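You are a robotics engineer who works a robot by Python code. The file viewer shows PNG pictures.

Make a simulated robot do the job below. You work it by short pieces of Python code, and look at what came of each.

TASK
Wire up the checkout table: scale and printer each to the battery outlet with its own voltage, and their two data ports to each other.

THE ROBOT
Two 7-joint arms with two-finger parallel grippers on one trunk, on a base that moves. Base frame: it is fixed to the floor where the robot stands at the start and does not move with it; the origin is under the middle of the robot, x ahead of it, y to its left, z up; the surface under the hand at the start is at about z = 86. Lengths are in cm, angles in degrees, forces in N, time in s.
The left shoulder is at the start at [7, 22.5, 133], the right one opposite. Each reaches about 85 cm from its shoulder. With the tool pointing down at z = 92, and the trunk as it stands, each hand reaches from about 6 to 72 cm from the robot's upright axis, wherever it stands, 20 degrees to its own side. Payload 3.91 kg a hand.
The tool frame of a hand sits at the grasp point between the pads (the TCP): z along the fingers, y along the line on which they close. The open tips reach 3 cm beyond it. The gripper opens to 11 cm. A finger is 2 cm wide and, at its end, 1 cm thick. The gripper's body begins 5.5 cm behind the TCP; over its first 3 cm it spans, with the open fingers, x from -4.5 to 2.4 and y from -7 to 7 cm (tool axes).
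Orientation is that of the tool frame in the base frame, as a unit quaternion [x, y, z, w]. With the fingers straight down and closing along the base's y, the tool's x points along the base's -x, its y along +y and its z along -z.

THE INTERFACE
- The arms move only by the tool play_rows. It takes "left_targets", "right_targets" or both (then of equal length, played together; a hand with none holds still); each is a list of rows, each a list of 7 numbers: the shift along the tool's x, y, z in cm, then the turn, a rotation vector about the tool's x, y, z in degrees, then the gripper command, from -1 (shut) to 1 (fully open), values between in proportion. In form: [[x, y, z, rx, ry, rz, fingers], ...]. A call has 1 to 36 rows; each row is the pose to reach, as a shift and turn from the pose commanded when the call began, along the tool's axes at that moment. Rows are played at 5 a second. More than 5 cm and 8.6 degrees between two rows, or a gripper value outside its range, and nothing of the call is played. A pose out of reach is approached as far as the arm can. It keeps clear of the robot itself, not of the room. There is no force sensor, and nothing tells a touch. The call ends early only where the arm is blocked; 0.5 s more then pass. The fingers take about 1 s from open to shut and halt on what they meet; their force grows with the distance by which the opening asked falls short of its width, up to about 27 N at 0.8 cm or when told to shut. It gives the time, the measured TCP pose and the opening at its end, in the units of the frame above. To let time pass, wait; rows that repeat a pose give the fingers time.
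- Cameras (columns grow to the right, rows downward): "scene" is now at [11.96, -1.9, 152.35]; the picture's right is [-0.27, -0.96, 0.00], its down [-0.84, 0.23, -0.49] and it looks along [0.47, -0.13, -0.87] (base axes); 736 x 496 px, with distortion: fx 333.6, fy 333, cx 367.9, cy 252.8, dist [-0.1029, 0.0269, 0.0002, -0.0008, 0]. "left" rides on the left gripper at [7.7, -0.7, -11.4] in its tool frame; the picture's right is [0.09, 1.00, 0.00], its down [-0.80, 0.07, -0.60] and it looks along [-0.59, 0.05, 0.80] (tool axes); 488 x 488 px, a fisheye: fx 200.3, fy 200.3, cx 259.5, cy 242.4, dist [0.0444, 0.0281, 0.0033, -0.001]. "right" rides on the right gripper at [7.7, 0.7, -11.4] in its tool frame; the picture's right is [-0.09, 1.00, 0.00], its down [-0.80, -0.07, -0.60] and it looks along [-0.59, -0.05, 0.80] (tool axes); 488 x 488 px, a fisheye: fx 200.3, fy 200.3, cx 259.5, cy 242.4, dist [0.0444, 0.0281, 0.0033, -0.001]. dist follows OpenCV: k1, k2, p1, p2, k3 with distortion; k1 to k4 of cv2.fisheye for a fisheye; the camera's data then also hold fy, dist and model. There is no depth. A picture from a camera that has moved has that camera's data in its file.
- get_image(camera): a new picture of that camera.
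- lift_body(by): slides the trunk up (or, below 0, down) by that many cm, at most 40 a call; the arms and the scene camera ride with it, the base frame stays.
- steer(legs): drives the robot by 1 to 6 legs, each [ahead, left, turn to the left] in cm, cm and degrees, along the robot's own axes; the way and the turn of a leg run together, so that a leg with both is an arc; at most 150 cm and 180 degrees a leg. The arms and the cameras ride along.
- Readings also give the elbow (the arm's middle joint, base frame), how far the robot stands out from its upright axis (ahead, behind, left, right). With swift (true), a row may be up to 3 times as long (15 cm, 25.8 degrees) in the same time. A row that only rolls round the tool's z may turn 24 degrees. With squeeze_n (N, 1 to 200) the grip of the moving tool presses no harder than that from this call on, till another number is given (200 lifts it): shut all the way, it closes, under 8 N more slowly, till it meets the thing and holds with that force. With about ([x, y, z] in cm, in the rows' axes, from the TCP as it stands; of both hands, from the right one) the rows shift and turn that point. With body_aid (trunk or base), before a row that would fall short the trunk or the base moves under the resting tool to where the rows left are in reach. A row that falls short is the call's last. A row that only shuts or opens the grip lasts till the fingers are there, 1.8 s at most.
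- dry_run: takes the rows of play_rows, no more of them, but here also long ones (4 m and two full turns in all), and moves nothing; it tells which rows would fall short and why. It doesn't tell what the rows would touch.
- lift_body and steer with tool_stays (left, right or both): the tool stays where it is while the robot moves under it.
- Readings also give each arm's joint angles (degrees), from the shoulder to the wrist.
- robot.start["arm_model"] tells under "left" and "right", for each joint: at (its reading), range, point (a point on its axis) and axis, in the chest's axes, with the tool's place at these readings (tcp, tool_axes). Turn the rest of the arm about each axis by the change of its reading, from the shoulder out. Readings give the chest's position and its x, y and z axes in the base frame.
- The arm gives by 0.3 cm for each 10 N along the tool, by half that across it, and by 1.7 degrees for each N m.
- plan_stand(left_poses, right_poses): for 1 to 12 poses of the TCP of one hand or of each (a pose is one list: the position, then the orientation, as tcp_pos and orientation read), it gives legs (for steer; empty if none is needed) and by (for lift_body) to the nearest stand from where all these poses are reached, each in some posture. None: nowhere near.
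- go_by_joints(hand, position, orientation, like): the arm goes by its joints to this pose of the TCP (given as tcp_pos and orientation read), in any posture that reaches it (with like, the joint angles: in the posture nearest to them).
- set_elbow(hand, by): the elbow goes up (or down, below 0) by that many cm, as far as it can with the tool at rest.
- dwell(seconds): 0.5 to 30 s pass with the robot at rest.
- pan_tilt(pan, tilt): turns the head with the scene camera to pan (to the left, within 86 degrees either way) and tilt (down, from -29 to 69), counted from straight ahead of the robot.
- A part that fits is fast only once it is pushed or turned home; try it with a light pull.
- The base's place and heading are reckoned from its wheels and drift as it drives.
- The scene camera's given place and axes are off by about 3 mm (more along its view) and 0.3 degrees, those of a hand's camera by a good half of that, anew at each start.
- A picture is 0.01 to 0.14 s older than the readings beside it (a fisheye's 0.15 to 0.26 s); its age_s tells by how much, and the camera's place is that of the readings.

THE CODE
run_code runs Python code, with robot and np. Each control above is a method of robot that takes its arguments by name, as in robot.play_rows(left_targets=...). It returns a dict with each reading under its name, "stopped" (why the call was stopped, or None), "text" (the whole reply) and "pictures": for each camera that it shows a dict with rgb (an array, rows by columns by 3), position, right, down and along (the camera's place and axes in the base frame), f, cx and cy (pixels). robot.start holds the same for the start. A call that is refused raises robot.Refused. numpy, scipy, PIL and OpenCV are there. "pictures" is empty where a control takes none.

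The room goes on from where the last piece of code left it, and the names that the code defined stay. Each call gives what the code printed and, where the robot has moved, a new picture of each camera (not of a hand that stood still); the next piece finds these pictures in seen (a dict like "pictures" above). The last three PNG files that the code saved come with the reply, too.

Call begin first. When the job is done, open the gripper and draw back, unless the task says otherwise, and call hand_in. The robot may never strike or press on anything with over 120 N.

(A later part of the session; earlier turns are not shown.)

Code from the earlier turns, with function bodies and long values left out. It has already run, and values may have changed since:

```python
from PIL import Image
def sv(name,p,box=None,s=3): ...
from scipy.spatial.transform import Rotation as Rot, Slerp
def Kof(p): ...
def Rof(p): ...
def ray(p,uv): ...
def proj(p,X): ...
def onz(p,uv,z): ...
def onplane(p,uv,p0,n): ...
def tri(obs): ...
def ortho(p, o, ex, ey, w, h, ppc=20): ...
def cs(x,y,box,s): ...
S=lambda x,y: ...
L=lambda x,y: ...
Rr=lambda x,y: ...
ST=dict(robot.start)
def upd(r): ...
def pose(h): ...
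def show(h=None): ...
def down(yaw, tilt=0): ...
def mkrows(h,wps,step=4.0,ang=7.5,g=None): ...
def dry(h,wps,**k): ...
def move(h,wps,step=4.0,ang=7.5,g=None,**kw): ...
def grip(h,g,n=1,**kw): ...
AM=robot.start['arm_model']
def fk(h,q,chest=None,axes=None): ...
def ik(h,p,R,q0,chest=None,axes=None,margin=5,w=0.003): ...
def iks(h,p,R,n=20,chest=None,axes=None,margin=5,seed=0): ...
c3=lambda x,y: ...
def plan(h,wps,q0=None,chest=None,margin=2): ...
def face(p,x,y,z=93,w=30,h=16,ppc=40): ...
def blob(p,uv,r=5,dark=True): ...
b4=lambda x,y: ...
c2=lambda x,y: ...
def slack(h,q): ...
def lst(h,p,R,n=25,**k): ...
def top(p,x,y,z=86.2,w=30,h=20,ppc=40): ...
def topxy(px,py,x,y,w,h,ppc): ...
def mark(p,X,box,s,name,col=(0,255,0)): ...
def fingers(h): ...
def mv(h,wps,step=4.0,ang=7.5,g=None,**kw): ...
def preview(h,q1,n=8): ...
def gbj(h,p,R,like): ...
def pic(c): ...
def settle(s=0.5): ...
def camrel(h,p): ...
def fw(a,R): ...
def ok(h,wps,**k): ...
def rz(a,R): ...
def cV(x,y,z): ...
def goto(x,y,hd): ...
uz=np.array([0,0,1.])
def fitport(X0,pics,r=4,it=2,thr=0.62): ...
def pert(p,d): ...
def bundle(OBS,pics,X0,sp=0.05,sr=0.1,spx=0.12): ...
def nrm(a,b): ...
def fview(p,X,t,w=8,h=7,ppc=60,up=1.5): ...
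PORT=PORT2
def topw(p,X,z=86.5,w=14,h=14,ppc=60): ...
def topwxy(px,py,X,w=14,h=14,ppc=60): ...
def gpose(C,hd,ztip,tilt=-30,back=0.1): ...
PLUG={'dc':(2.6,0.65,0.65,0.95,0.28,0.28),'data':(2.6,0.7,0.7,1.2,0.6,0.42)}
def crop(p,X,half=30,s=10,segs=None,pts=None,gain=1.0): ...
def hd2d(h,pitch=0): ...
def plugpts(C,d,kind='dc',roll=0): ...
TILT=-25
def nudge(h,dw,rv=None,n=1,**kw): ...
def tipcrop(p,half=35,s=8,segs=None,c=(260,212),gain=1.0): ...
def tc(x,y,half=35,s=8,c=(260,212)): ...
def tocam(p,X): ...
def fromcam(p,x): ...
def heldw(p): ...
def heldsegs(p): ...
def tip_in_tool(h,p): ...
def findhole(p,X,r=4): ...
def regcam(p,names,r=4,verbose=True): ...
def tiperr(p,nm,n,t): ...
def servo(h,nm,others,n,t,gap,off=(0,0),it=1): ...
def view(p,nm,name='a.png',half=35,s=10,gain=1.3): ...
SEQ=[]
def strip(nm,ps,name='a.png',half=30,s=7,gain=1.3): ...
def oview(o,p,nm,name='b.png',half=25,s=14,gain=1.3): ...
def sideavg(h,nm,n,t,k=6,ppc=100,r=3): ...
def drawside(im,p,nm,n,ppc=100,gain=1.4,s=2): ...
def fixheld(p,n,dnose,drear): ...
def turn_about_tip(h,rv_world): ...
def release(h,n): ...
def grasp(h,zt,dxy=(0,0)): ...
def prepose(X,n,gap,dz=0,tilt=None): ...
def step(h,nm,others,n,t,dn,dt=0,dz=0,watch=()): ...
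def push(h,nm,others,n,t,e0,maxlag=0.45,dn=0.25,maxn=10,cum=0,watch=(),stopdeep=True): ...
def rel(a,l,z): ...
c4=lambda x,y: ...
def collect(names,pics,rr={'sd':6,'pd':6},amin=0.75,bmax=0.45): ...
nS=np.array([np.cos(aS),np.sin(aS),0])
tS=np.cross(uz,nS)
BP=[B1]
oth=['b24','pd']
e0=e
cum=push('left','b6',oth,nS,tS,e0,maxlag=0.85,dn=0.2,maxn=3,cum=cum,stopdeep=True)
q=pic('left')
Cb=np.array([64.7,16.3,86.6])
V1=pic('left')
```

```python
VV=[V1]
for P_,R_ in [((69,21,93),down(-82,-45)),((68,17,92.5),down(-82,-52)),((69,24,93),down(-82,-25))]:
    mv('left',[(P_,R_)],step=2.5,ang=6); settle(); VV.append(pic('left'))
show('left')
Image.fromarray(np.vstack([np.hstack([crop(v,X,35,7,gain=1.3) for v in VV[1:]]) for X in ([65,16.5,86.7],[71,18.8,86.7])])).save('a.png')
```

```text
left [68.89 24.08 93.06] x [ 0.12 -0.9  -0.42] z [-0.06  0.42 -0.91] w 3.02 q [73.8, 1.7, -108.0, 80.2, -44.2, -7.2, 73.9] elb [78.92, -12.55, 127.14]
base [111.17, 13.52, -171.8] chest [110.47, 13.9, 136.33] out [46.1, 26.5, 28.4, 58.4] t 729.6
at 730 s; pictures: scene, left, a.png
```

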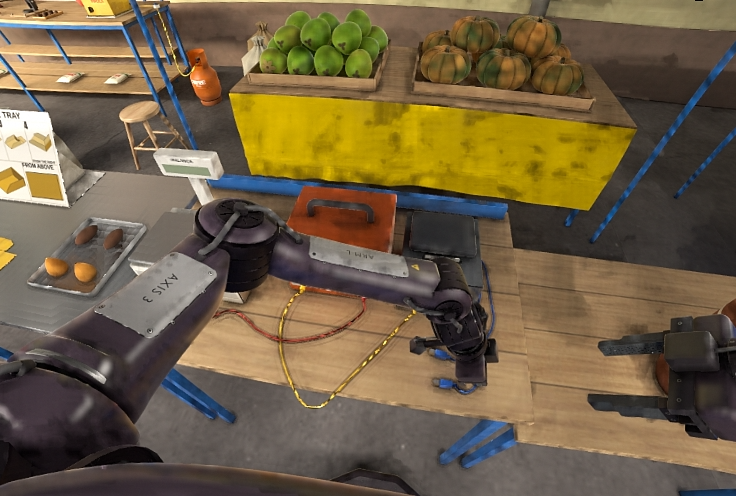

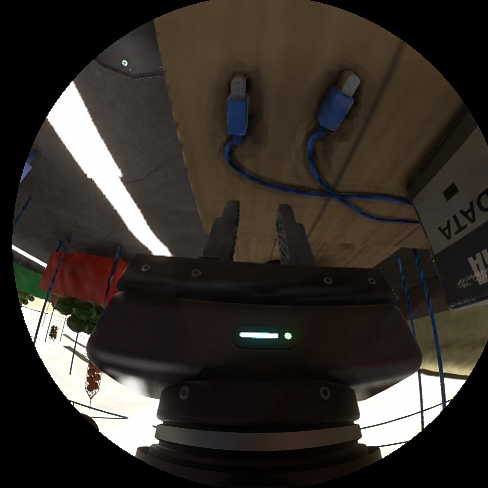

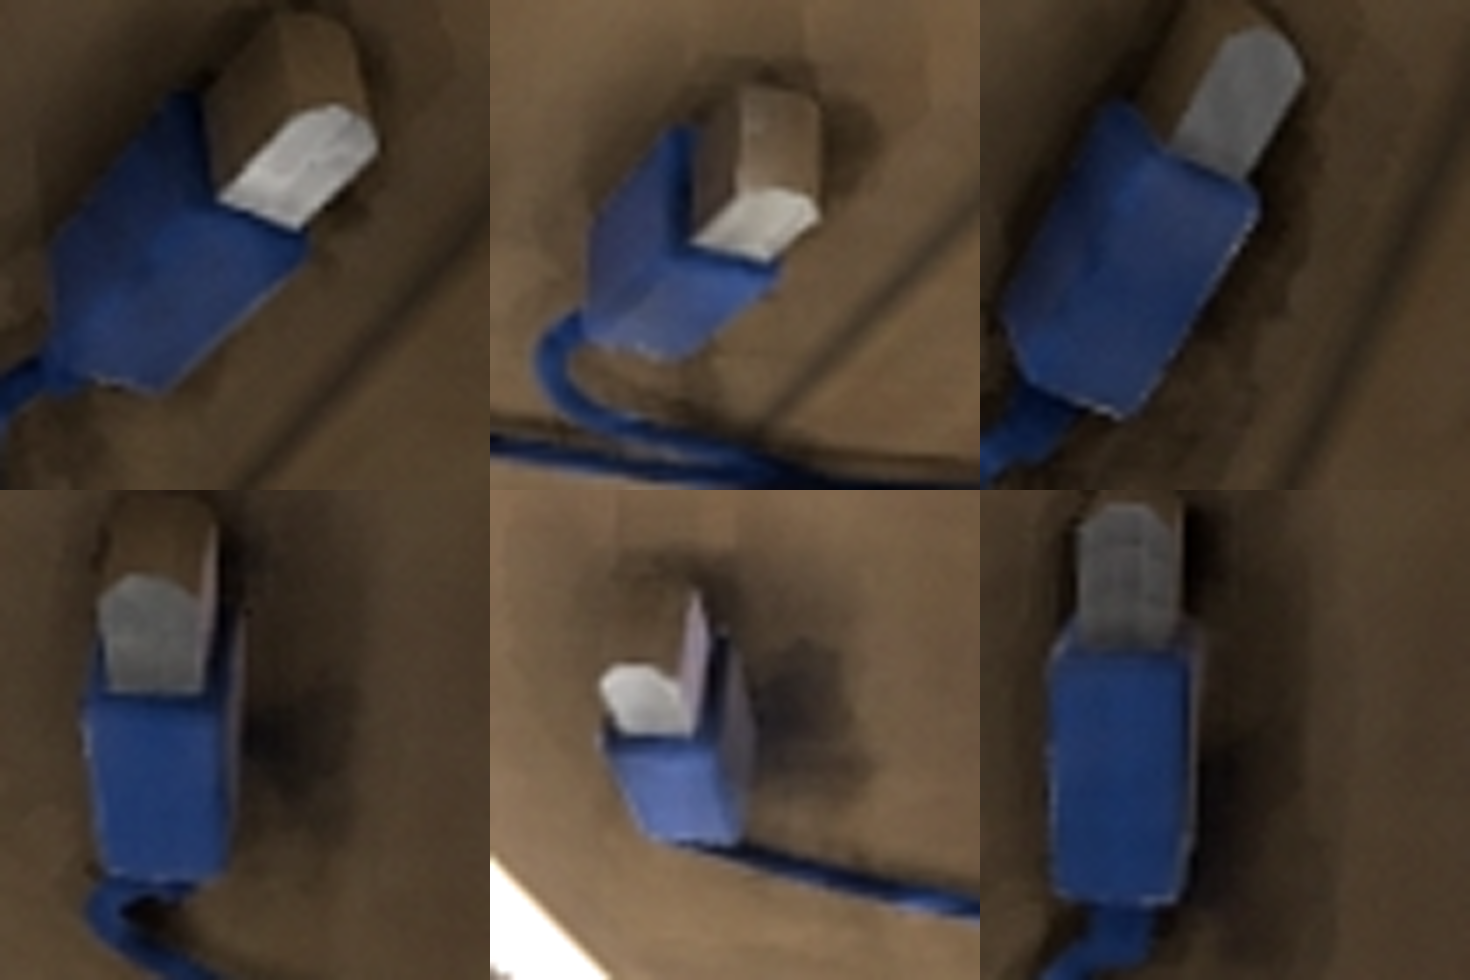

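```python
def cpx(p,X,half,s,xy,off=(0,0)):
    u,v=np.round(proj(p,X)); return np.array([u-half+(xy[0]-off[0]+.5)/s-.5, v-half+(xy[1]-off[1]+.5)/s-.5])
Xc=[65,16.5,86.7]
pts={'tTRL':[(220,202),(694,245),(1170,145)],'tTRR':[(297,232),(770,262),(1247,180)],'tTFL':[(298,114),(741,196),(1227,45)],'tTFR':[(377,148),(819,217),(1303,78)],
'tBFL':[(275,15),(741,90),None],'tBRL':[(205,90),(697,135),None],'bTFR':[(305,258),(780,283),(1258,210)],'bTRR':[(160,392),(675,362),(1125,417)],'bTRL':[(60,365),(585,335),(1028,375)],'bBFL':[(180,92),(675,125),(1115,100)],'bBRL':[(52,250),(590,230),(1003,315)]}
W={}
for k,v in pts.items():
    W[k],e=tri([(VV[i+1],cpx(VV[i+1],Xc,35,7,xy,(490*i,0))) for i,xy in enumerate(v) if xy]); print(k,W[k],e)
D=lambda a,b:round(np.linalg.norm(W[a]-W[b]),2)
print('tip w',D('tTRL','tTRR'),D('tTFL','tTFR'),'tip h',D('tTFL','tBFL'),D('tTRL','tBRL'),'len',D('tTRL','tTFL'),'body',D('bTFR','bTRR'),D('bTRR','bTRL'),D('bTRL','bBRL'))
Image.fromarray(np.hstack([fview(k,PORT['pd'],tS,4,4,150,0) for k in (VV[3],VV[1],BP[4])])).save('a.png')
```

```text
tTRL [65.98 15.62 87.18] [1.32, 1.86, 3.32]
tTRR [65.18 15.65 87.18] [1.11, 1.89, 3.16]
tTFL [65.9  14.62 87.08] [1.93, 1.82, 3.42]
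tTFR [65.15 14.6  87.12] [1.74, 1.99, 3.51]
tBFL [65.92 14.43 86.14] [0.68, 0.58]
tBRL [65.96 15.45 86.08] [0.8, 0.68]
bTFR [64.99 15.83 87.28] [1.07, 1.96, 3.18]
bTRR [65.16 18.2  87.33] [1.84, 1.42, 3.2]
bTRL [66.25 18.18 87.26] [1.65, 1.17, 3.03]
bBFL [66.15 15.73 85.85] [1.28, 1.51, 2.8]
bBRL [66.26 18.18 85.9 ] [1.47, 1.47, 2.85]
tip w 0.8 0.75 tip h 0.96 1.12 len 1.01 body 2.37 1.09 1.35
at 730 s; pictures: a.png
```

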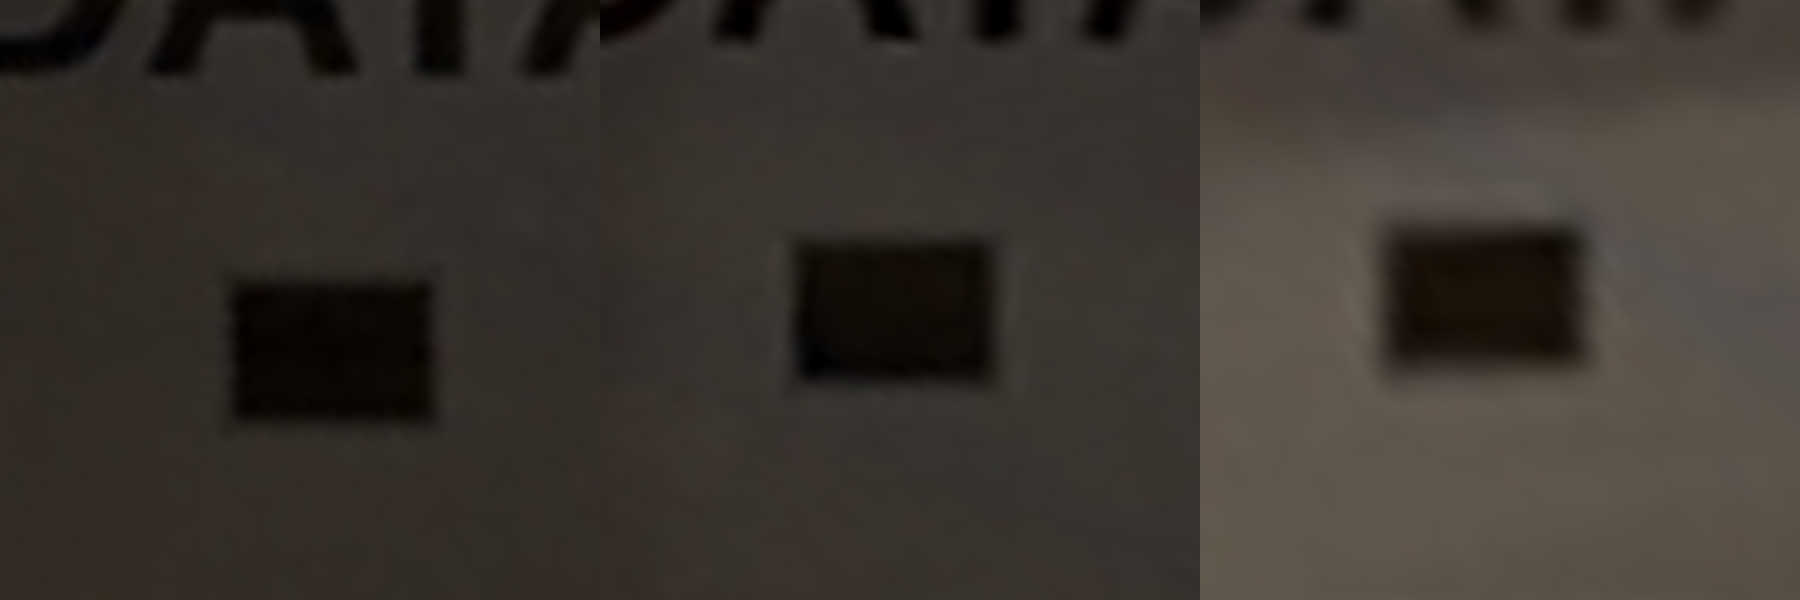

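```python
mv('left',[((70,18,103),None),((74,-2,108),None)],step=3); settle(); show('left')
PLUG['data']=(2.5,0.8,0.6,1.25,0.6,0.4)
def horiz(hd,roll=0,pitch=0):
    # tool z along heading hd, camera (tool x) up at roll 0; roll about tool z
    z=hd2d(hd); x=uz.copy(); y=np.cross(z,x)
    return Rot.from_matrix(np.c_[x,y,z])*Rot.from_euler('y',pitch,degrees=True)*Rot.from_euler('z',roll,degrees=True)
print(AM['left']['range'],AM['right']['range'])
for H,hdp in [((74,16,104),-82),((70,16,104),-70),((72,16,102),-60)]:
    H=np.array(H,float); d=hd2d(hdp); PA=H+d*(1.25+1.25+2.1)
    print('----',H,hdp,horiz(hdp+180,90).as_matrix()[:,0])
    plan('left',[(PA+d*6+uz*4,horiz(hdp+180,0,45)),(PA+d*4,horiz(hdp+180,0)),(PA,horiz(hdp+180,0)),(PA,horiz(hdp+180,45)),(PA,horiz(hdp+180,90)),(PA,horiz(hdp+180,0)),(PA,horiz(hdp+180,-90))])
    TB,RB=gpose(H,hdp,H[2]-0.3,TILT,0.05)
    Tg,Rg=gpose((71.3,19,86.7),-88,86.4,TILT,0.05); Pi=PORT['pd']+nS*2.5+uz*2.8
    plan('right',[(Tg+uz*12,Rg),(Tg,Rg),(TB,RB),(Pi+nS*8+uz*4,down(50,-25)),(Pi+nS*4,down(8.6,-25)),(Pi,down(8.6,-25))])
```

```text
left [ 73.93  -2.33 107.79] x [ 0.12 -0.9  -0.42] z [-0.06  0.42 -0.91] w 3.02 q [91.9, 56.9, -101.3, 123.6, -58.2, 5.5, 66.1] elb [92.72, -36.29, 136.21]
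base [111.17, 13.52, -171.8] chest [110.63, 13.55, 136.29] out [44.5, 26.5, 53.3, 58.2] t 732.7
[[-66.0, 170.0], [-23.0, 147.0], [-147.0, 147.0], [2.0, 144.0], [-84.0, 84.0], [-115.0, 115.0], [-172.0, 172.0]] [[-66.0, 170.0], [-23.0, 147.0], [-147.0, 147.0], [2.0, 144.0], [-84.0, 84.0], [-115.0, 115.0], [-172.0, 172.0]]
---- [ 74.  16. 104.] -82 [0.99 0.14 0.  ]
[ 75.48   5.5  108.  ] [ 120.  -21. -145.  126.  -57. -113.   58.] 29.05 elb [ 81.39  -1.62 148.89] j5 [ 86.79   6.71 122.1 ] j6 [ 85.1    2.49 116.15]
[ 75.2    7.48 104.  ] [ 107.  -21. -145.  137.  -82. -113.   43.] 19.79 elb [ 79.21  -1.94 143.01] j5 [ 94.82   4.56 119.98] j6 [ 92.94  -1.34 115.75]
[ 74.64  11.44 104.  ] [ 105.  -21. -145.  134.  -82. -113.   43.] 19.0 elb [ 78.94  -1.97 141.81] j5 [ 94.27   5.53 118.9 ] j6 [ 92.54  -0.31 114.53]
[ 74.64  11.44 104.  ] [ 105.  -21. -145.  134.  -82. -113.   -2.] 19.0 elb [ 78.94  -1.97 141.81] j5 [ 94.27   5.53 118.9 ] j6 [ 92.54  -0.31 114.53]
[ 74.64  11.44 104.  ] [ 105.  -21. -145.  134.  -82. -113.  -47.] 19.0 elb [ 78.94  -1.97 141.81] j5 [ 94.26   5.53 118.9 ] j6 [ 92.53  -0.31 114.53]
[ 74.64  11.44 104.  ] [ 105.  -21. -145.  134.  -82. -113.   43.] 19.0 elb [ 78.94  -1.97 141.81] j5 [ 94.27   5.53 118.9 ] j6 [ 92.54  -0.31 114.53]
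[ 74.64  11.44 104.  ] [ 105.  -21. -145.  134.  -82. -113.  133.] 19.0 elb [ 78.94  -1.97 141.82] j5 [ 94.26   5.52 118.9 ] j6 [ 92.53  -0.31 114.53]
[ 71.25  20.32 101.12] [  91.   58. -116.  121.  -45.   -1.   64.] 0.0 elb [ 80.01  56.33 135.91] j5 [ 70.73  31.56 125.1 ] j6 [ 70.98  28.35 118.34]
[71.25 20.32 89.12] [  76.   49. -121.  105.  -30.   -5.   54.] 0.0 elb [ 77.9   53.12 130.42] j5 [ 70.35  31.81 112.95] j6 [ 70.98  28.35 106.34]
[ 73.82  17.31 106.42] [  97.   55. -111.  127.  -51.    2.   71.] 0.0 elb [ 78.93  55.16 137.98] j5 [ 72.58  28.34 130.47] j6 [ 72.7   25.26 123.64]
[65.19 19.03 97.18] [  82.   50. -112.  114.  -40.  -22.  101.] 0.0 elb [ 77.77  53.57 132.8 ] j5 [ 69.79  28.85 120.91] j6 [ 70.35  25.19 114.4 ]
[61.23 18.44 93.18] [  72.   37. -104.  101.  -53.  -40.  144.] 0.0 elb [ 75.04  47.61 128.15] j5 [ 67.66  22.25 117.26] j6 [ 69.18  19.64 110.4 ]
[57.28 17.84 93.18] [  73.   34. -103.   93.  -51.  -35.  140.] 0.0 elb [ 74.31  46.14 128.33] j5 [ 64.37  21.71 117.35] j6 [ 65.22  19.04 110.4 ]
---- [ 70.  16. 104.] -70 [0.94 0.34 0.  ]
[ 73.63   6.04 108.  ] [ 116.  -21. -145.  121.  -55. -113.   49.] 25.69 elb [ 80.52  -1.75 147.01] j5 [ 85.68   8.   120.66] j6 [ 84.24   4.2  114.36]
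[ 72.94   7.92 104.  ] [ 105.  -21. -145.  130.  -82. -113.   46.] 16.24 elb [ 78.93  -1.97 141.78] j5 [ 92.77   6.48 118.26] j6 [ 90.99   0.68 113.86]
[ 71.57  11.68 104.  ] [ 102.  -21. -145.  126.  -82. -113.   46.] 15.35 elb [ 78.72  -2.   140.61] j5 [ 91.91   7.56 117.14] j6 [ 90.26   1.83 112.6 ]
[ 71.57  11.68 104.  ] [ 102.  -21. -145.  126.  -82. -113.    1.] 15.36 elb [ 78.72  -2.   140.6 ] j5 [ 91.91   7.56 117.14] j6 [ 90.26   1.83 112.6 ]
[ 71.57  11.68 104.  ] [ 102.  -21. -145.  126.  -82. -113.  -44.] 15.36 elb [ 78.72  -2.   140.6 ] j5 [ 91.91   7.57 117.13] j6 [ 90.26   1.83 112.6 ]
[ 71.57  11.68 104.  ] [ 102.  -21. -145.  126.  -82. -113.   46.] 15.35 elb [ 78.72  -2.   140.61] j5 [ 91.91   7.56 117.14] j6 [ 90.26   1.83 112.6 ]
[ 71.57  11.68 104.  ] [ 102.  -21. -145.  126.  -82. -113.  136.] 15.35 elb [ 78.72  -2.   140.62] j5 [ 91.91   7.56 117.14] j6 [ 90.26   1.82 112.61]
[ 71.25  20.32 101.12] [  91.   58. -116.  121.  -45.   -1.   64.] 0.0 elb [ 80.01  56.33 135.91] j5 [ 70.73  31.56 125.1 ] j6 [ 70.98  28.35 118.34]
[71.25 20.32 89.12] [  76.   49. -121.  105.  -30.   -5.   54.] 0.0 elb [ 77.9   53.12 130.42] j5 [ 70.35  31.81 112.95] j6 [ 70.98  28.35 106.34]
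[ 69.55  17.24 106.42] [  99.   49. -113.  115.  -53.   14.   55.] 0.0 elb [ 77.12  52.89 138.94] j5 [ 67.44  27.32 130.66] j6 [ 66.81  24.79 123.64]
[65.19 19.03 97.18] [  82.   50. -112.  114.  -40.  -22.  101.] 0.0 elb [ 77.77  53.57 132.82] j5 [ 69.79  28.85 120.91] j6 [ 70.35  25.19 114.4 ]
[61.23 18.44 93.18] [  72.   37. -104.  101.  -53.  -40.  144.] 0.0 elb [ 75.04  47.6  128.16] j5 [ 67.66  22.24 117.26] j6 [ 69.18  19.64 110.4 ]
[57.28 17.84 93.18] [  73.   34. -103.   93.  -51.  -35.  140.] 0.0 elb [ 74.3   46.14 128.35] j5 [ 64.37  21.71 117.35] j6 [ 65.22  19.04 110.4 ]
---- [ 72.  16. 102.] -60 [0.87 0.5  0.  ]
[ 77.3    6.82 106.  ] [ 111.  -21. -145.  122.  -51. -113.   37.] 24.88 elb [ 79.73  -1.86 144.86] j5 [ 87.15   8.14 119.15] j6 [ 86.53   4.84 112.45]
[ 76.3    8.55 102.  ] [  95.  -16. -145.  126.  -82. -113.   39.] 12.72 elb [ 77.89  -4.35 137.14] j5 [ 93.16   6.96 115.8 ] j6 [ 92.55   1.28 110.95]
[ 74.3   12.02 102.  ] [  94.  -20. -145.  121.  -82. -113.   41.] 11.74 elb [ 78.24  -2.67 136.73] j5 [ 92.33   8.82 114.69] j6 [ 91.39   3.21 109.81]
[ 74.3   12.02 102.  ] [  94.  -20. -145.  121.  -82. -113.   -4.] 11.75 elb [ 78.24  -2.67 136.73] j5 [ 92.33   8.82 114.69] j6 [ 91.39   3.21 109.81]
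[ 74.3   12.02 102.  ] [  94.  -20. -145.  121.  -82. -113.  -49.] 11.75 elb [ 78.24  -2.67 136.73] j5 [ 92.32   8.82 114.69] j6 [ 91.38   3.21 109.81]
[ 74.3   12.02 102.  ] [  94.  -20. -145.  121.  -82. -113.   41.] 11.74 elb [ 78.24  -2.67 136.73] j5 [ 92.33   8.82 114.69] j6 [ 91.39   3.21 109.81]
[ 74.3   12.02 102.  ] [  94.  -20. -145.  121.  -82. -113.  131.] 11.74 elb [ 78.24  -2.67 136.74] j5 [ 92.32   8.82 114.7 ] j6 [ 91.38   3.2  109.82]
[ 71.25  20.32 101.12] [  91.   58. -116.  121.  -45.   -1.   64.] 0.0 elb [ 80.01  56.33 135.91] j5 [ 70.73  31.56 125.1 ] j6 [ 70.98  28.35 118.34]
[71.25 20.32 89.12] [  76.   49. -121.  105.  -30.   -5.   54.] 0.0 elb [ 77.9   53.12 130.42] j5 [ 70.35  31.81 112.95] j6 [ 70.98  28.35 106.34]
[ 71.34  17.14 104.42] [  98.   46. -115.  114.  -52.   15.   47.] 0.0 elb [ 76.28  51.78 138.64] j5 [ 67.64  26.4  128.76] j6 [ 67.33  24.1  121.64]
[65.19 19.03 97.18] [  82.   50. -112.  114.  -40.  -22.  101.] 0.0 elb [ 77.76  53.56 132.83] j5 [ 69.79  28.85 120.91] j6 [ 70.35  25.19 114.4 ]
[61.23 18.44 93.18] [  72.   37. -104.  101.  -53.  -40.  144.] 0.0 elb [ 75.03  47.6  128.17] j5 [ 67.66  22.24 117.26] j6 [ 69.18  19.64 110.4 ]
[57.28 17.84 93.18] [  73.   34. -103.   93.  -51.  -35.  140.] 0.0 elb [ 74.3   46.13 128.36] j5 [ 64.38  21.71 117.35] j6 [ 65.22  19.04 110.4 ]
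at 733 s; pictures: scene, left
```

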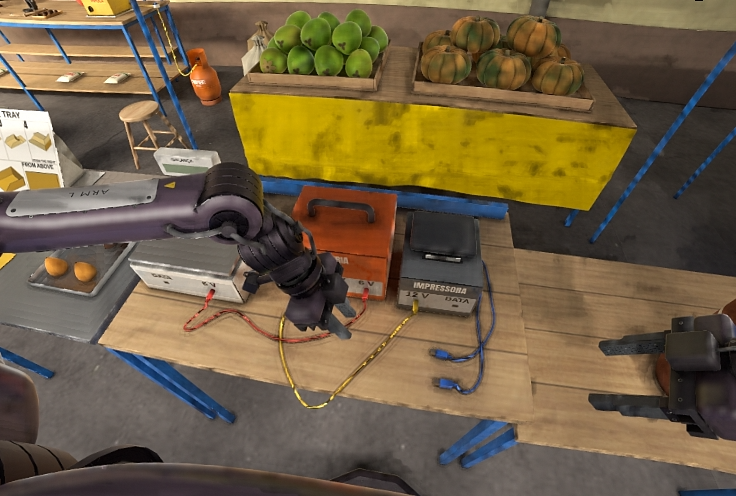

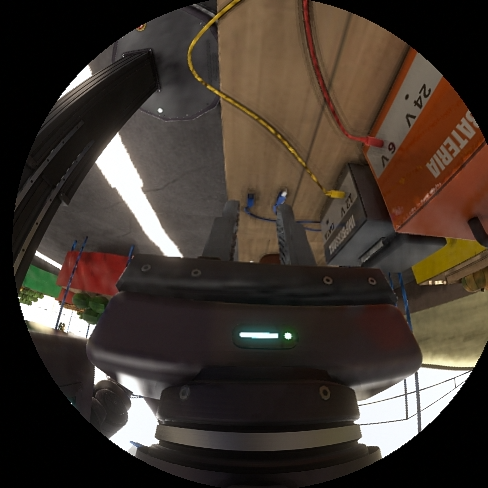

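```python
for H,hdp in [((74,16,104),-82),((72,16,104),-65)]:
    H=np.array(H,float); d=hd2d(hdp); PA=H+d*(1.25+1.25+2.1)
    L=lst('left',PA,horiz(hdp+180,90))
    if L: plan('left',[(PA,horiz(hdp+180,90)),(PA,horiz(hdp+180,45)),(PA,horiz(hdp+180,0)),(PA,horiz(hdp+180,90)),(PA,horiz(hdp+180,180)),(PA+d*8,horiz(hdp+180,180))],q0=L[0])
```

```text
left [ 74.64  11.44 104.  ]
   [ 33.  48. -77. 103. -11.  35. 127.] 41 [ 98.55 -32.39 118.61]
   [  9.  35. -39. 100. -47.  28. 108.] 37 [104.41 -26.66 111.62]
   [ 49.  49. -99. 103.   7.  36. 136.] 36 [ 94.91 -33.07 122.04]
   [  57.   47. -110.  103.   16.   35.  141.] 31 [ 92.82 -32.85 123.78]
[ 74.64  11.44 104.  ] [ 33.  48. -77. 103. -11.  35. 127.] 0.0 elb [ 98.55 -32.39 118.61] j5 [ 80.7  -13.05 107.49] j6 [ 77.28  -7.37 103.99]
[ 74.64  11.44 104.  ] [ 27.  47. -68. 103. -18.  35. 168.] 0.0 elb [ 99.9  -31.72 117.2 ] j5 [ 80.44 -13.14 107.59] j6 [ 77.28  -7.37 103.99]
[ 74.64  11.44 104.  ] [ -1.   7.  -8.  86. -82.  11. 170.] 4.04 elb [106.7  -13.45 106.47] j5 [ 78.59 -14.07 101.44] j6 [ 77.55  -6.71 100.41]
[ 74.64  11.44 104.  ] [ -0.  17. -16.  96. -72.  16.  96.] 0.0 elb [106.75 -18.35 107.5 ] j5 [ 78.48 -14.49 106.  ] j6 [ 77.28  -7.37 103.99]
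[ 74.64  11.44 104.  ] [  4.  29. -29.  99. -57.  24.  13.] 0.0 elb [105.66 -23.64 109.69] j5 [ 78.88 -14.06 106.99] j6 [ 77.27  -7.37 104.  ]
[ 75.75   3.52 104.  ] [  1.  38. -23.  99. -62.  34.  11.] 0.0 elb [107.61 -27.73 112.19] j5 [ 80.07 -21.34 108.1 ] j6 [ 78.38 -15.3  104.  ]
left [ 73.94  11.83 104.  ]
   [ 42.  50. -99. 110.  21.  19. 134.] 34 [ 97.09 -33.16 120.51]
   [ 41.  50. -98. 110.  20.  20. 134.] 34 [ 97.28 -33.15 120.38]
   [ 29.  50. -83. 110.  10.  21. 128.] 34 [100.37 -32.78 118.3 ]
[ 73.94  11.83 104.  ] [ 42.  50. -99. 110.  21.  19. 134.] 0.0 elb [ 97.09 -33.16 120.51] j5 [ 86.53 -11.07 105.78] j6 [ 81.97  -5.39 103.99]
[ 73.94  11.83 104.  ] [ 22.  49. -73. 110.   3.  21. 170.] 0.0 elb [102.3  -32.19 116.94] j5 [ 86.33 -11.09 106.18] j6 [ 81.97  -5.39 103.99]
[ 73.94  11.83 104.  ] [-16. -12.   8. 100. -82.  -7. 170.] 1.4 elb [112.49  -3.02 107.43] j5 [ 85.73 -11.36 101.89] j6 [ 82.34  -4.76 102.95]
[ 73.94  11.83 104.  ] [-15.  -1.  -1. 103. -73.  -1.  88.] 0.0 elb [113.29  -8.33 106.84] j5 [ 85.14 -12.19 103.91] j6 [ 81.97  -5.39 103.99]
[ 73.94  11.83 104.  ] [-14.  12. -12. 106. -59.   8.   4.] 0.0 elb [113.52 -14.7  107.27] j5 [ 85.16 -12.1  104.98] j6 [ 81.96  -5.4  104.  ]
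[ 77.32   4.58 104.  ] [-21.  19.  -2. 110. -64.  17.   5.] 0.0 elb [116.97 -18.29 109.08] j5 [ 88.56 -19.07 106.13] j6 [ 85.34 -12.65 104.  ]
at 733 s; pictures: none, as the robot has not moved
```

```python
mv('left',[((80,-14,112),None)],step=3.5)
C=np.array([71.3,19,86.75]); hd=-88
Tg,Rg=gpose(C,hd,86.4,TILT,0.05)
grip('right',-0.45,2)
mv('right',[((73,26,112),down(88,-30)),(Tg+uz*9,Rg)],step=3.5); settle(); show('right')
R1=pic('right')
Image.fromarray(topw(R1,(69,19),87.55,14,14,60)).save('a.png')
for h in('left','right'):
    q=pic(h); t,R=pose(h); print(h,[np.round(proj(q,t+R.apply([0,y*ST[h+'_grip_width']/2,3])),1) for y in(-1,1)])
    Image.fromarray(crop(q,t+R.apply([0,0,3]),45,8,pts=[t+R.apply([x,y*ST[h+'_grip_width']/2,3]) for x in(-1,1) for y in (-1,1)],gain=1.4)).save(h+'c.png')
```

```text
right [71.08 20.33 98.01] x [-0.03  0.91 -0.42] z [ 0.01 -0.42 -0.91] w 3.01 q [92.7, 54.7, -124.0, 119.0, -37.7, -3.0, 63.2] elb [78.88, 55.53, 135.91]
base [111.17, 13.52, -171.8] chest [110.59, 13.5, 136.4] out [43.9, 26.5, 59.1, 53.6] t 739.1
left [array([241.1, 212.1]), array([278.4, 215. ])]
right [array([239.7, 213.8]), array([276.6, 211. ])]
at 739 s; pictures: scene, right, left, a.png, leftc.png, rightc.png
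```

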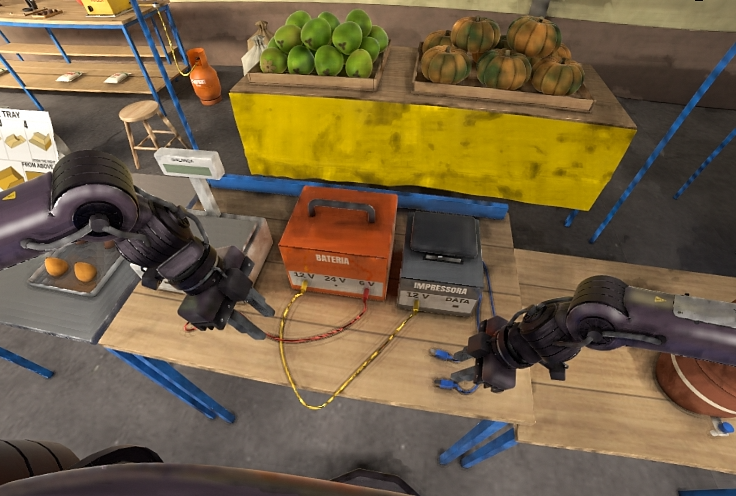

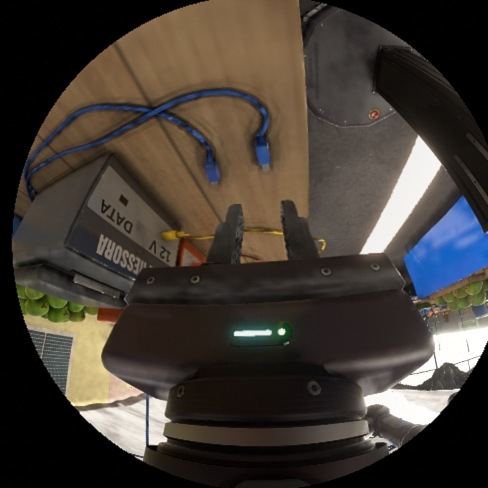

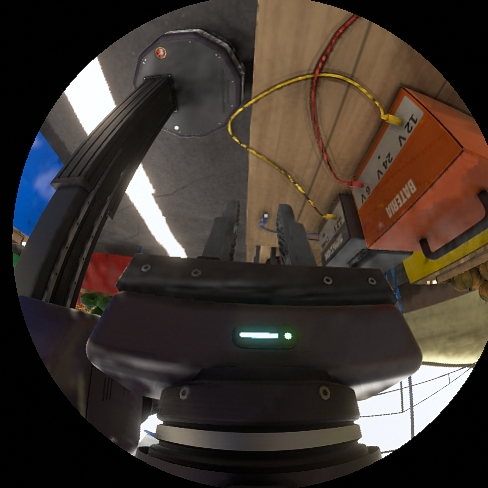

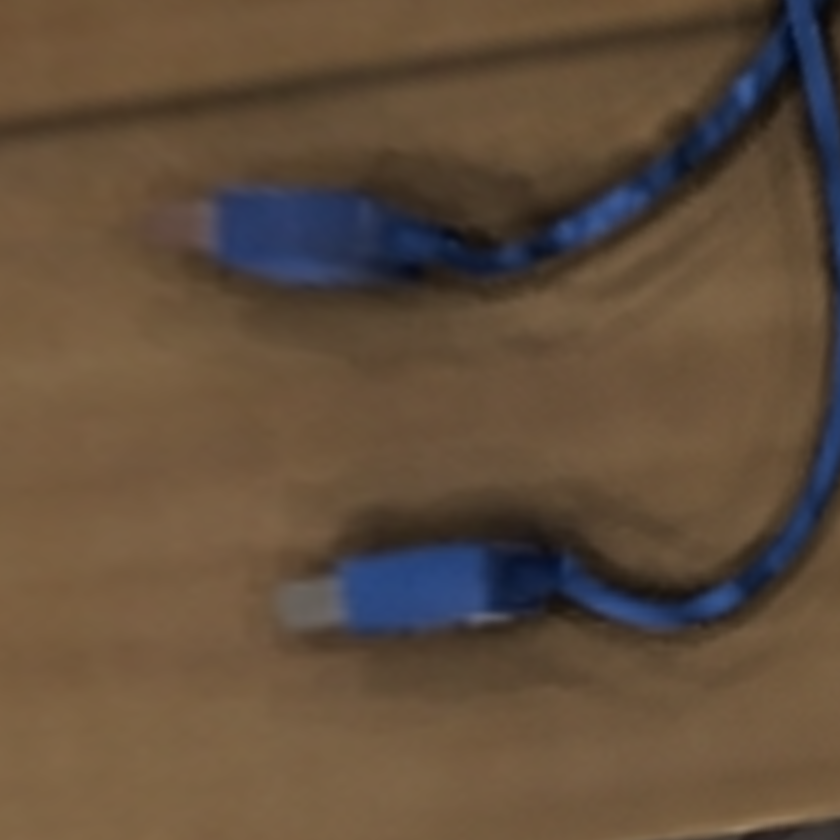

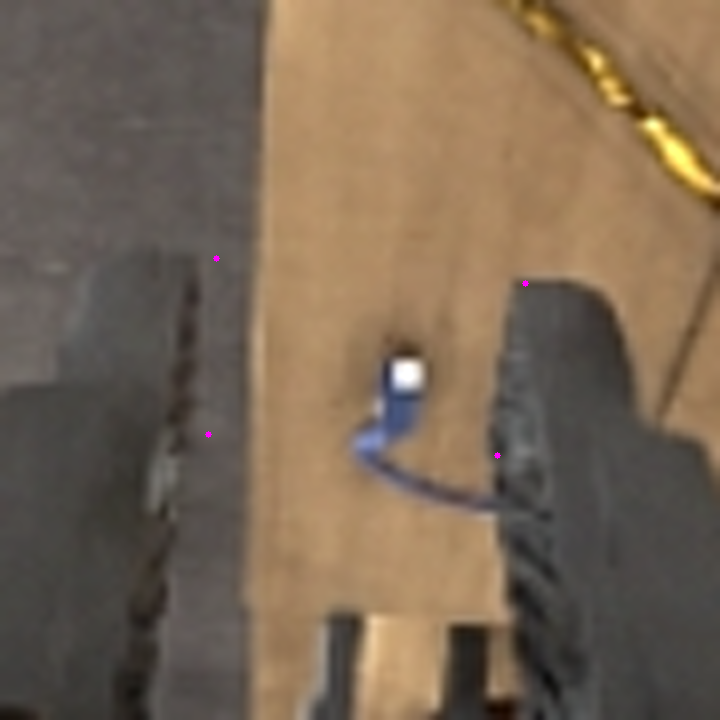

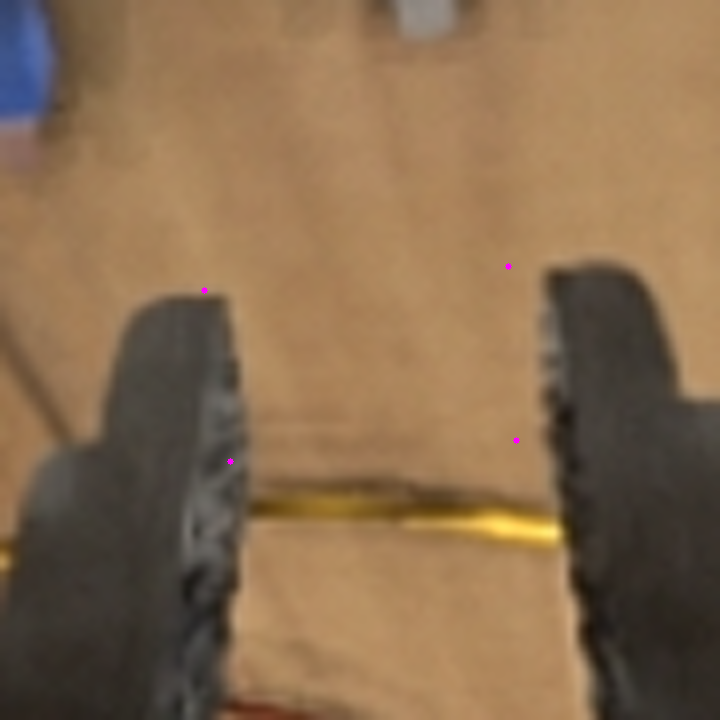

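```python
_pic0=pic
def pic(c):
    p=dict(_pic0(c))
    if c=='right':
        p['position']=np.array(p['position'])-0.29*np.array(p['right'])-0.04*np.array(p['down'])
    return p
def dsegs(C,d,up=None,flat=True):
    # data plug wire frame; flat: wide side level
    d=np.array(d,float); d/=np.linalg.norm(d); u=uz if up is None else up; s=np.cross(u,d); s/=np.linalg.norm(s); u=np.cross(d,s)
    L,a,b,tl,ta,tb=PLUG['data']
    if not flat: s,u=u,s
    segs=[]; rings=[]
    for x,aa,bb in [(-L/2,a,b),(L/2,a,b),(L/2,ta,tb),(L/2+tl-0.25,ta,tb),(L/2+tl,ta,tb*0.45)]:
        r=[np.array(C)+d*x+s*i*aa+u*j*bb for i,j in[(1,1),(-1,1),(-1,-1),(1,-1)]]; rings.append(r); segs+=[(r[i],r[(i+1)%4]) for i in range(4)]
    for i,j in[(0,1),(2,3),(3,4)]: segs+=list(zip(rings[i],rings[j]))
    return segs
C=np.array([71.5,18.93,86.75]); hd=-84
Tg,Rg=gpose(C,hd,86.55,TILT,0.15)
mv('right',[(Tg+uz*3.5,Rg)],step=2.5); settle(); show('right')
R2=pic('right')
Image.fromarray(np.hstack([crop(R2,C,30,11,dsegs(C,hd2d(hd),flat=False),gain=1.3),crop(R2,C,30,11,gain=1.3)])).save('a.png')
```

```text
right [71.39 20.44 92.95] x [-0.1   0.9  -0.42] z [ 0.05 -0.42 -0.91] w 3.01 q [83.4, 51.2, -122.5, 111.3, -34.4, -2.7, 54.5] elb [77.8, 54.34, 132.89]
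base [111.17, 13.52, -171.8] chest [110.48, 13.45, 136.33] out [43.8, 26.5, 59.1, 52.6] t 740.6
at 741 s; pictures: scene, right, a.png
```

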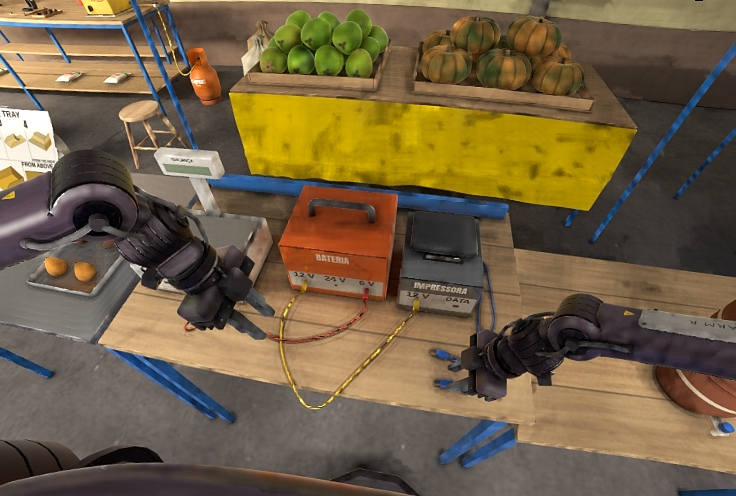

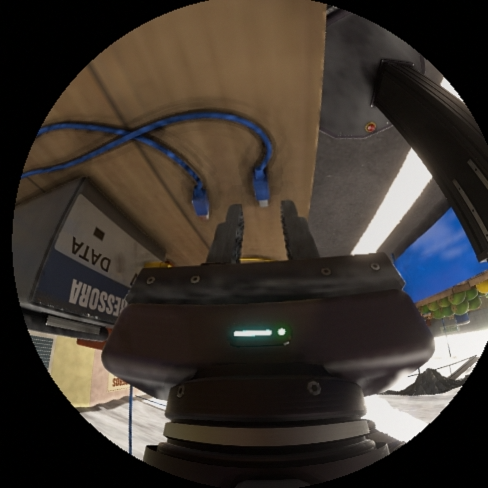

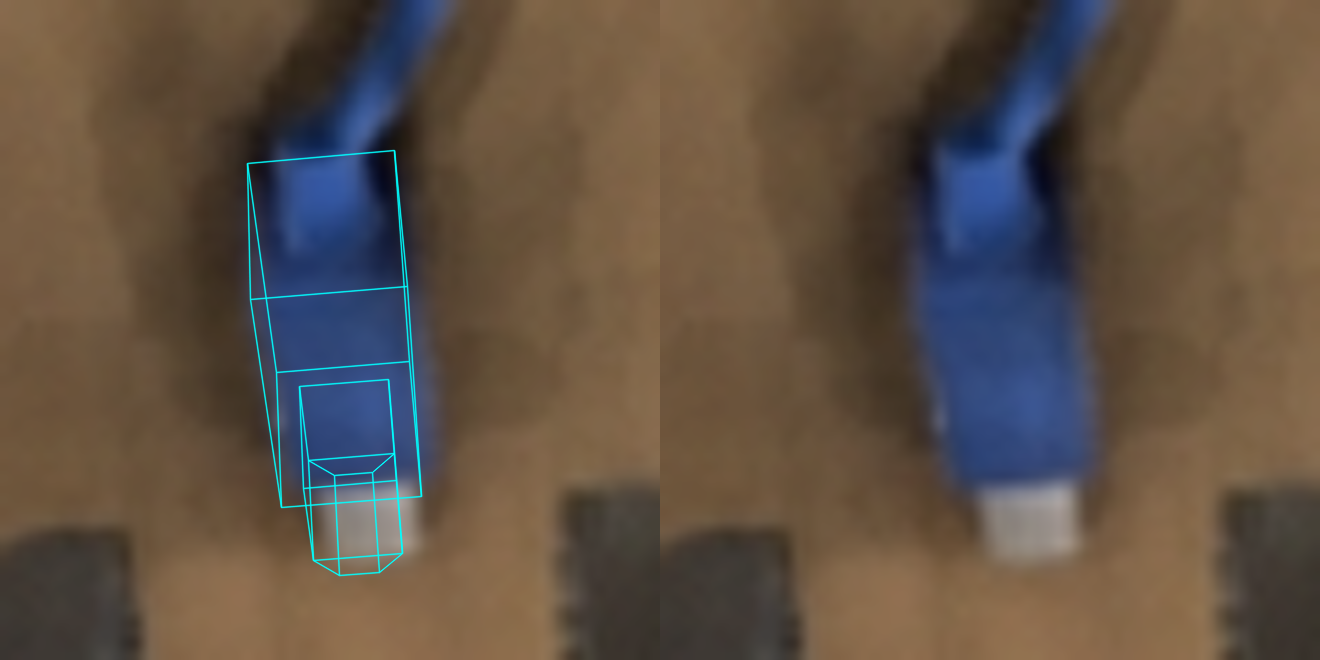

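```python
C=C+np.array([0.1,0,0])-0.12*hd2d(hd); Tg,Rg=gpose(C,hd,86.55,TILT,0.15)
d=Tg-pose('right')[0]; print(d,Tg)
Ga,Gb=grasp('right',89.25,d[:2])
HR={'C':tocam(Ga,C),'d':Rof(Ga).T@hd2d(hd),'u':Rof(Ga).T@uz}
def rsegs(p,flat): return dsegs(fromcam(p,HR['C']),Rof(p)@HR['d'],Rof(p)@HR['u'],flat)
Image.fromarray(np.hstack([tipcrop(Ga,30,10,rsegs(Ga,False),gain=1.5),tipcrop(Gb,30,10,rsegs(Gb,False),gain=1.5)])).save('a.png')
```

```text
[ 0.05  0.02 -3.68] [71.44 20.46 89.27]
z 89.38
z 89.19
right [71.49 20.29 89.18] x [-0.1   0.9  -0.42] z [ 0.05 -0.42 -0.91] w 1.24 q [78.2, 48.5, -123.0, 106.0, -30.5, -3.1, 51.6] elb [77.28, 53.12, 130.47]
base [111.17, 13.52, -171.8] chest [110.49, 13.45, 136.33] out [43.8, 26.5, 59.1, 51.7] t 744.6
1.23
at 747 s; pictures: scene, right, a.png
```

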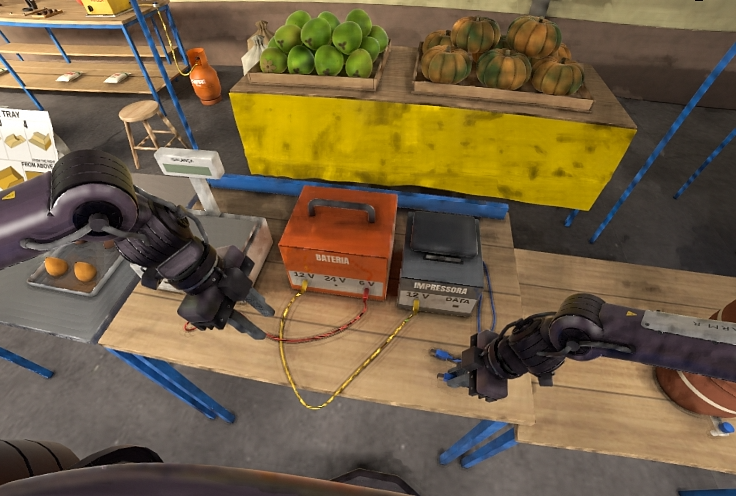

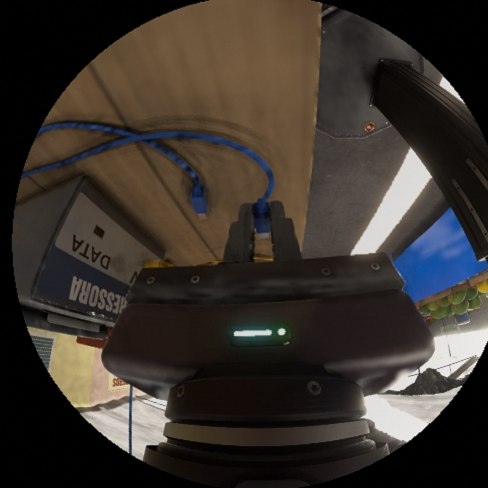

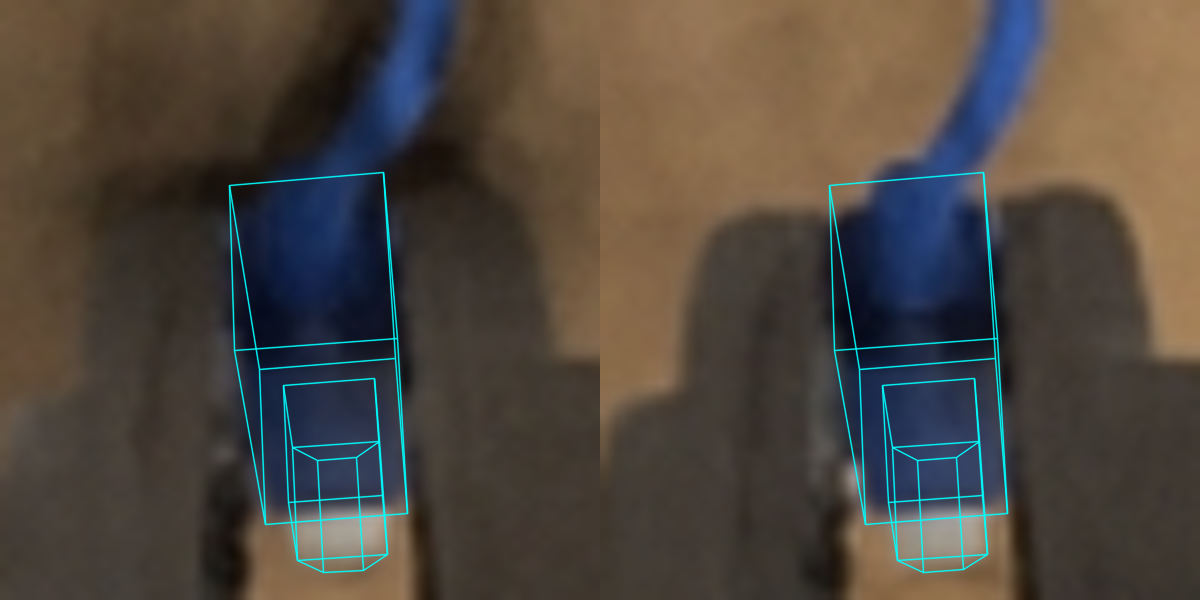

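```python
hdp=-82; dH=hd2d(hdp); H=np.array([72,17,102.]); TB,RB=gpose(H,hdp,H[2]-0.25,TILT,0.15)
mv('right',[(TB,RB)],step=2); settle(); show('right')
RA=horiz(hdp+180,180); PA=H+dH*(1.25+1.25+2.1)
q_=plan('left',[(PA,RA),(PA+dH*8,RA),(PA+dH*16+uz*6+[4,0,0],RA)],q0=np.array([33,48,-77,103,-11,35,37.]))
print(ok('left',[(PA+dH*16+uz*6+[4,0,0],RA),(PA+dH*8,RA),(PA,RA)]))
plan('left',[(PA+dH*16+uz*6+[4,0,0],down(-82,-55)),(PA+dH*16+uz*6+[4,0,0],RA),(PA+dH*8,RA),(PA,RA)])
```

```text
right [ 71.83  18.22 104.6 ] x [-0.12  0.9  -0.42] z [ 0.06 -0.42 -0.91] w 1.23 q [97.2, 54.7, -114.9, 123.6, -48.8, 2.9, 66.5] elb [78.78, 55.02, 137.73]
base [111.17, 13.52, -171.8] chest [110.48, 13.44, 136.31] out [43.7, 26.5, 59.1, 53.1] t 749.2
[ 72.64  12.44 102.  ] [ 34.  43. -78.  96. -11.  37.  36.] 0.0 elb [ 96.81 -30.71 117.33] j5 [ 78.71 -11.93 105.66] j6 [ 75.27  -6.37 102.  ]
[ 73.75   4.52 102.  ] [ 33.  54. -77.  98. -12.  46.  36.] 0.0 elb [ 99.79 -34.33 120.49] j5 [ 80.24 -19.   106.39] j6 [ 76.38 -14.3  102.  ]
[ 78.87  -3.4  108.  ] [ 31.  75. -74. 113.  -7.  53.  41.] 0.0 elb [106.1  -38.86 128.36] j5 [ 85.98 -26.13 112.55] j6 [ 81.49 -22.22 108.  ]
every row is in reach
[ 78.87  -3.4  108.  ] [  79.   80. -105.  128.  -31.   23.   47.] 0.0 elb [104.65 -39.77 134.38] j5 [ 83.74 -23.   124.49] j6 [ 81.02 -18.81 118.9 ]
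[ 78.87  -3.4  108.  ] [  58.   75. -106.  113.    6.   53.   47.] 0.0 elb [103.74 -39.2  130.67] j5 [ 86.46 -26.06 112.09] j6 [ 81.49 -22.22 108.  ]
[ 73.75   4.52 102.  ] [  51.   54. -103.   98.   11.   46.   48.] 0.0 elb [ 96.11 -34.88 123.9 ] j5 [ 81.11 -18.87 105.6 ] j6 [ 76.38 -14.3  102.  ]
[ 72.64  12.44 102.  ] [  50.   43. -102.   97.   11.   37.   48.] 0.0 elb [ 92.67 -31.34 121.15] j5 [ 79.45 -11.83 105.  ] j6 [ 75.27  -6.37 102.  ]
at 749 s; pictures: scene, right
```

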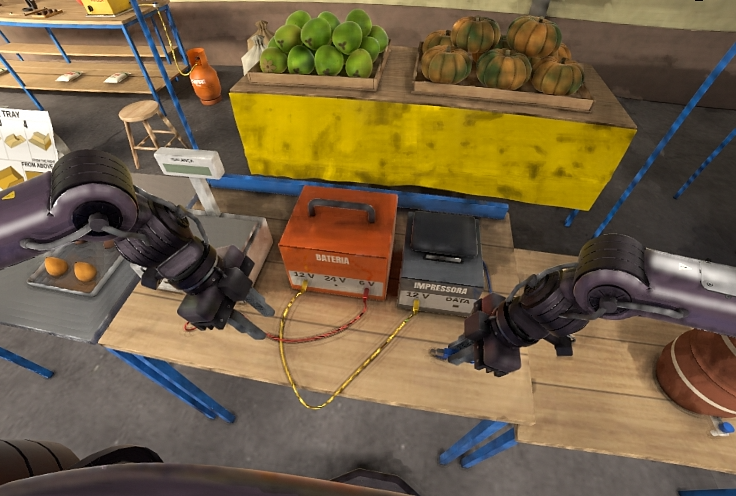

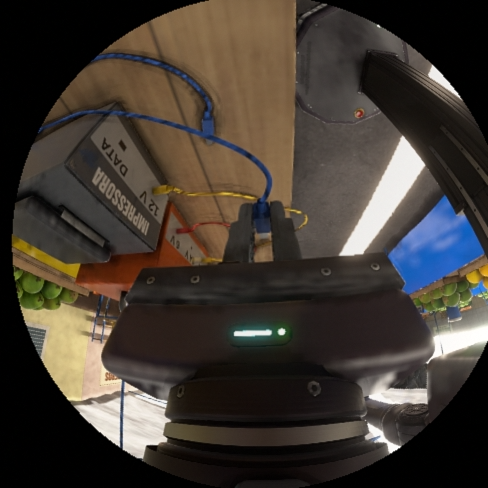

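```python
mv('left',[(PA+dH*16+uz*6+[4,0,0],RA),(PA+dH*8,RA),(PA+dH*4,RA)],step=3); settle(); show('left'); show('right')
L1=pic('left'); R3=pic('right'); Hc=fromcam(R3,HR['C']); print(Hc,Rof(R3)@HR['d'])
Image.fromarray(np.hstack([crop(L1,Hc,35,10,rsegs(R3,False),gain=1.5),crop(L1,Hc,35,10,gain=1.5)])).save('a.png')
```

```text
left [ 73.25   8.73 102.28] x [-0.  0. -1.] z [-0.14  0.99  0.  ] w 3.02 q [58.0, 48.0, -113.4, 99.0, 19.9, 39.9, 53.0] elb [92.79, -33.12, 123.77]
base [111.17, 13.52, -171.8] chest [110.51, 13.62, 136.06] out [43.7, 26.5, 51.3, 53.3] t 753.3
right [ 71.82  18.34 104.48] x [-0.13  0.9  -0.43] z [ 0.06 -0.42 -0.91] w 1.23 q [97.4, 55.0, -114.8, 123.7, -48.9, 3.4, 66.1] elb [79.04, 55.25, 137.81]
base [111.17, 13.52, -171.8] chest [110.51, 13.62, 136.06] out [43.7, 26.5, 51.3, 53.3] t 753.3
[ 71.85  17.11 101.98] [ 0.14 -0.99  0.  ]
at 753 s; pictures: scene, left, a.png
```

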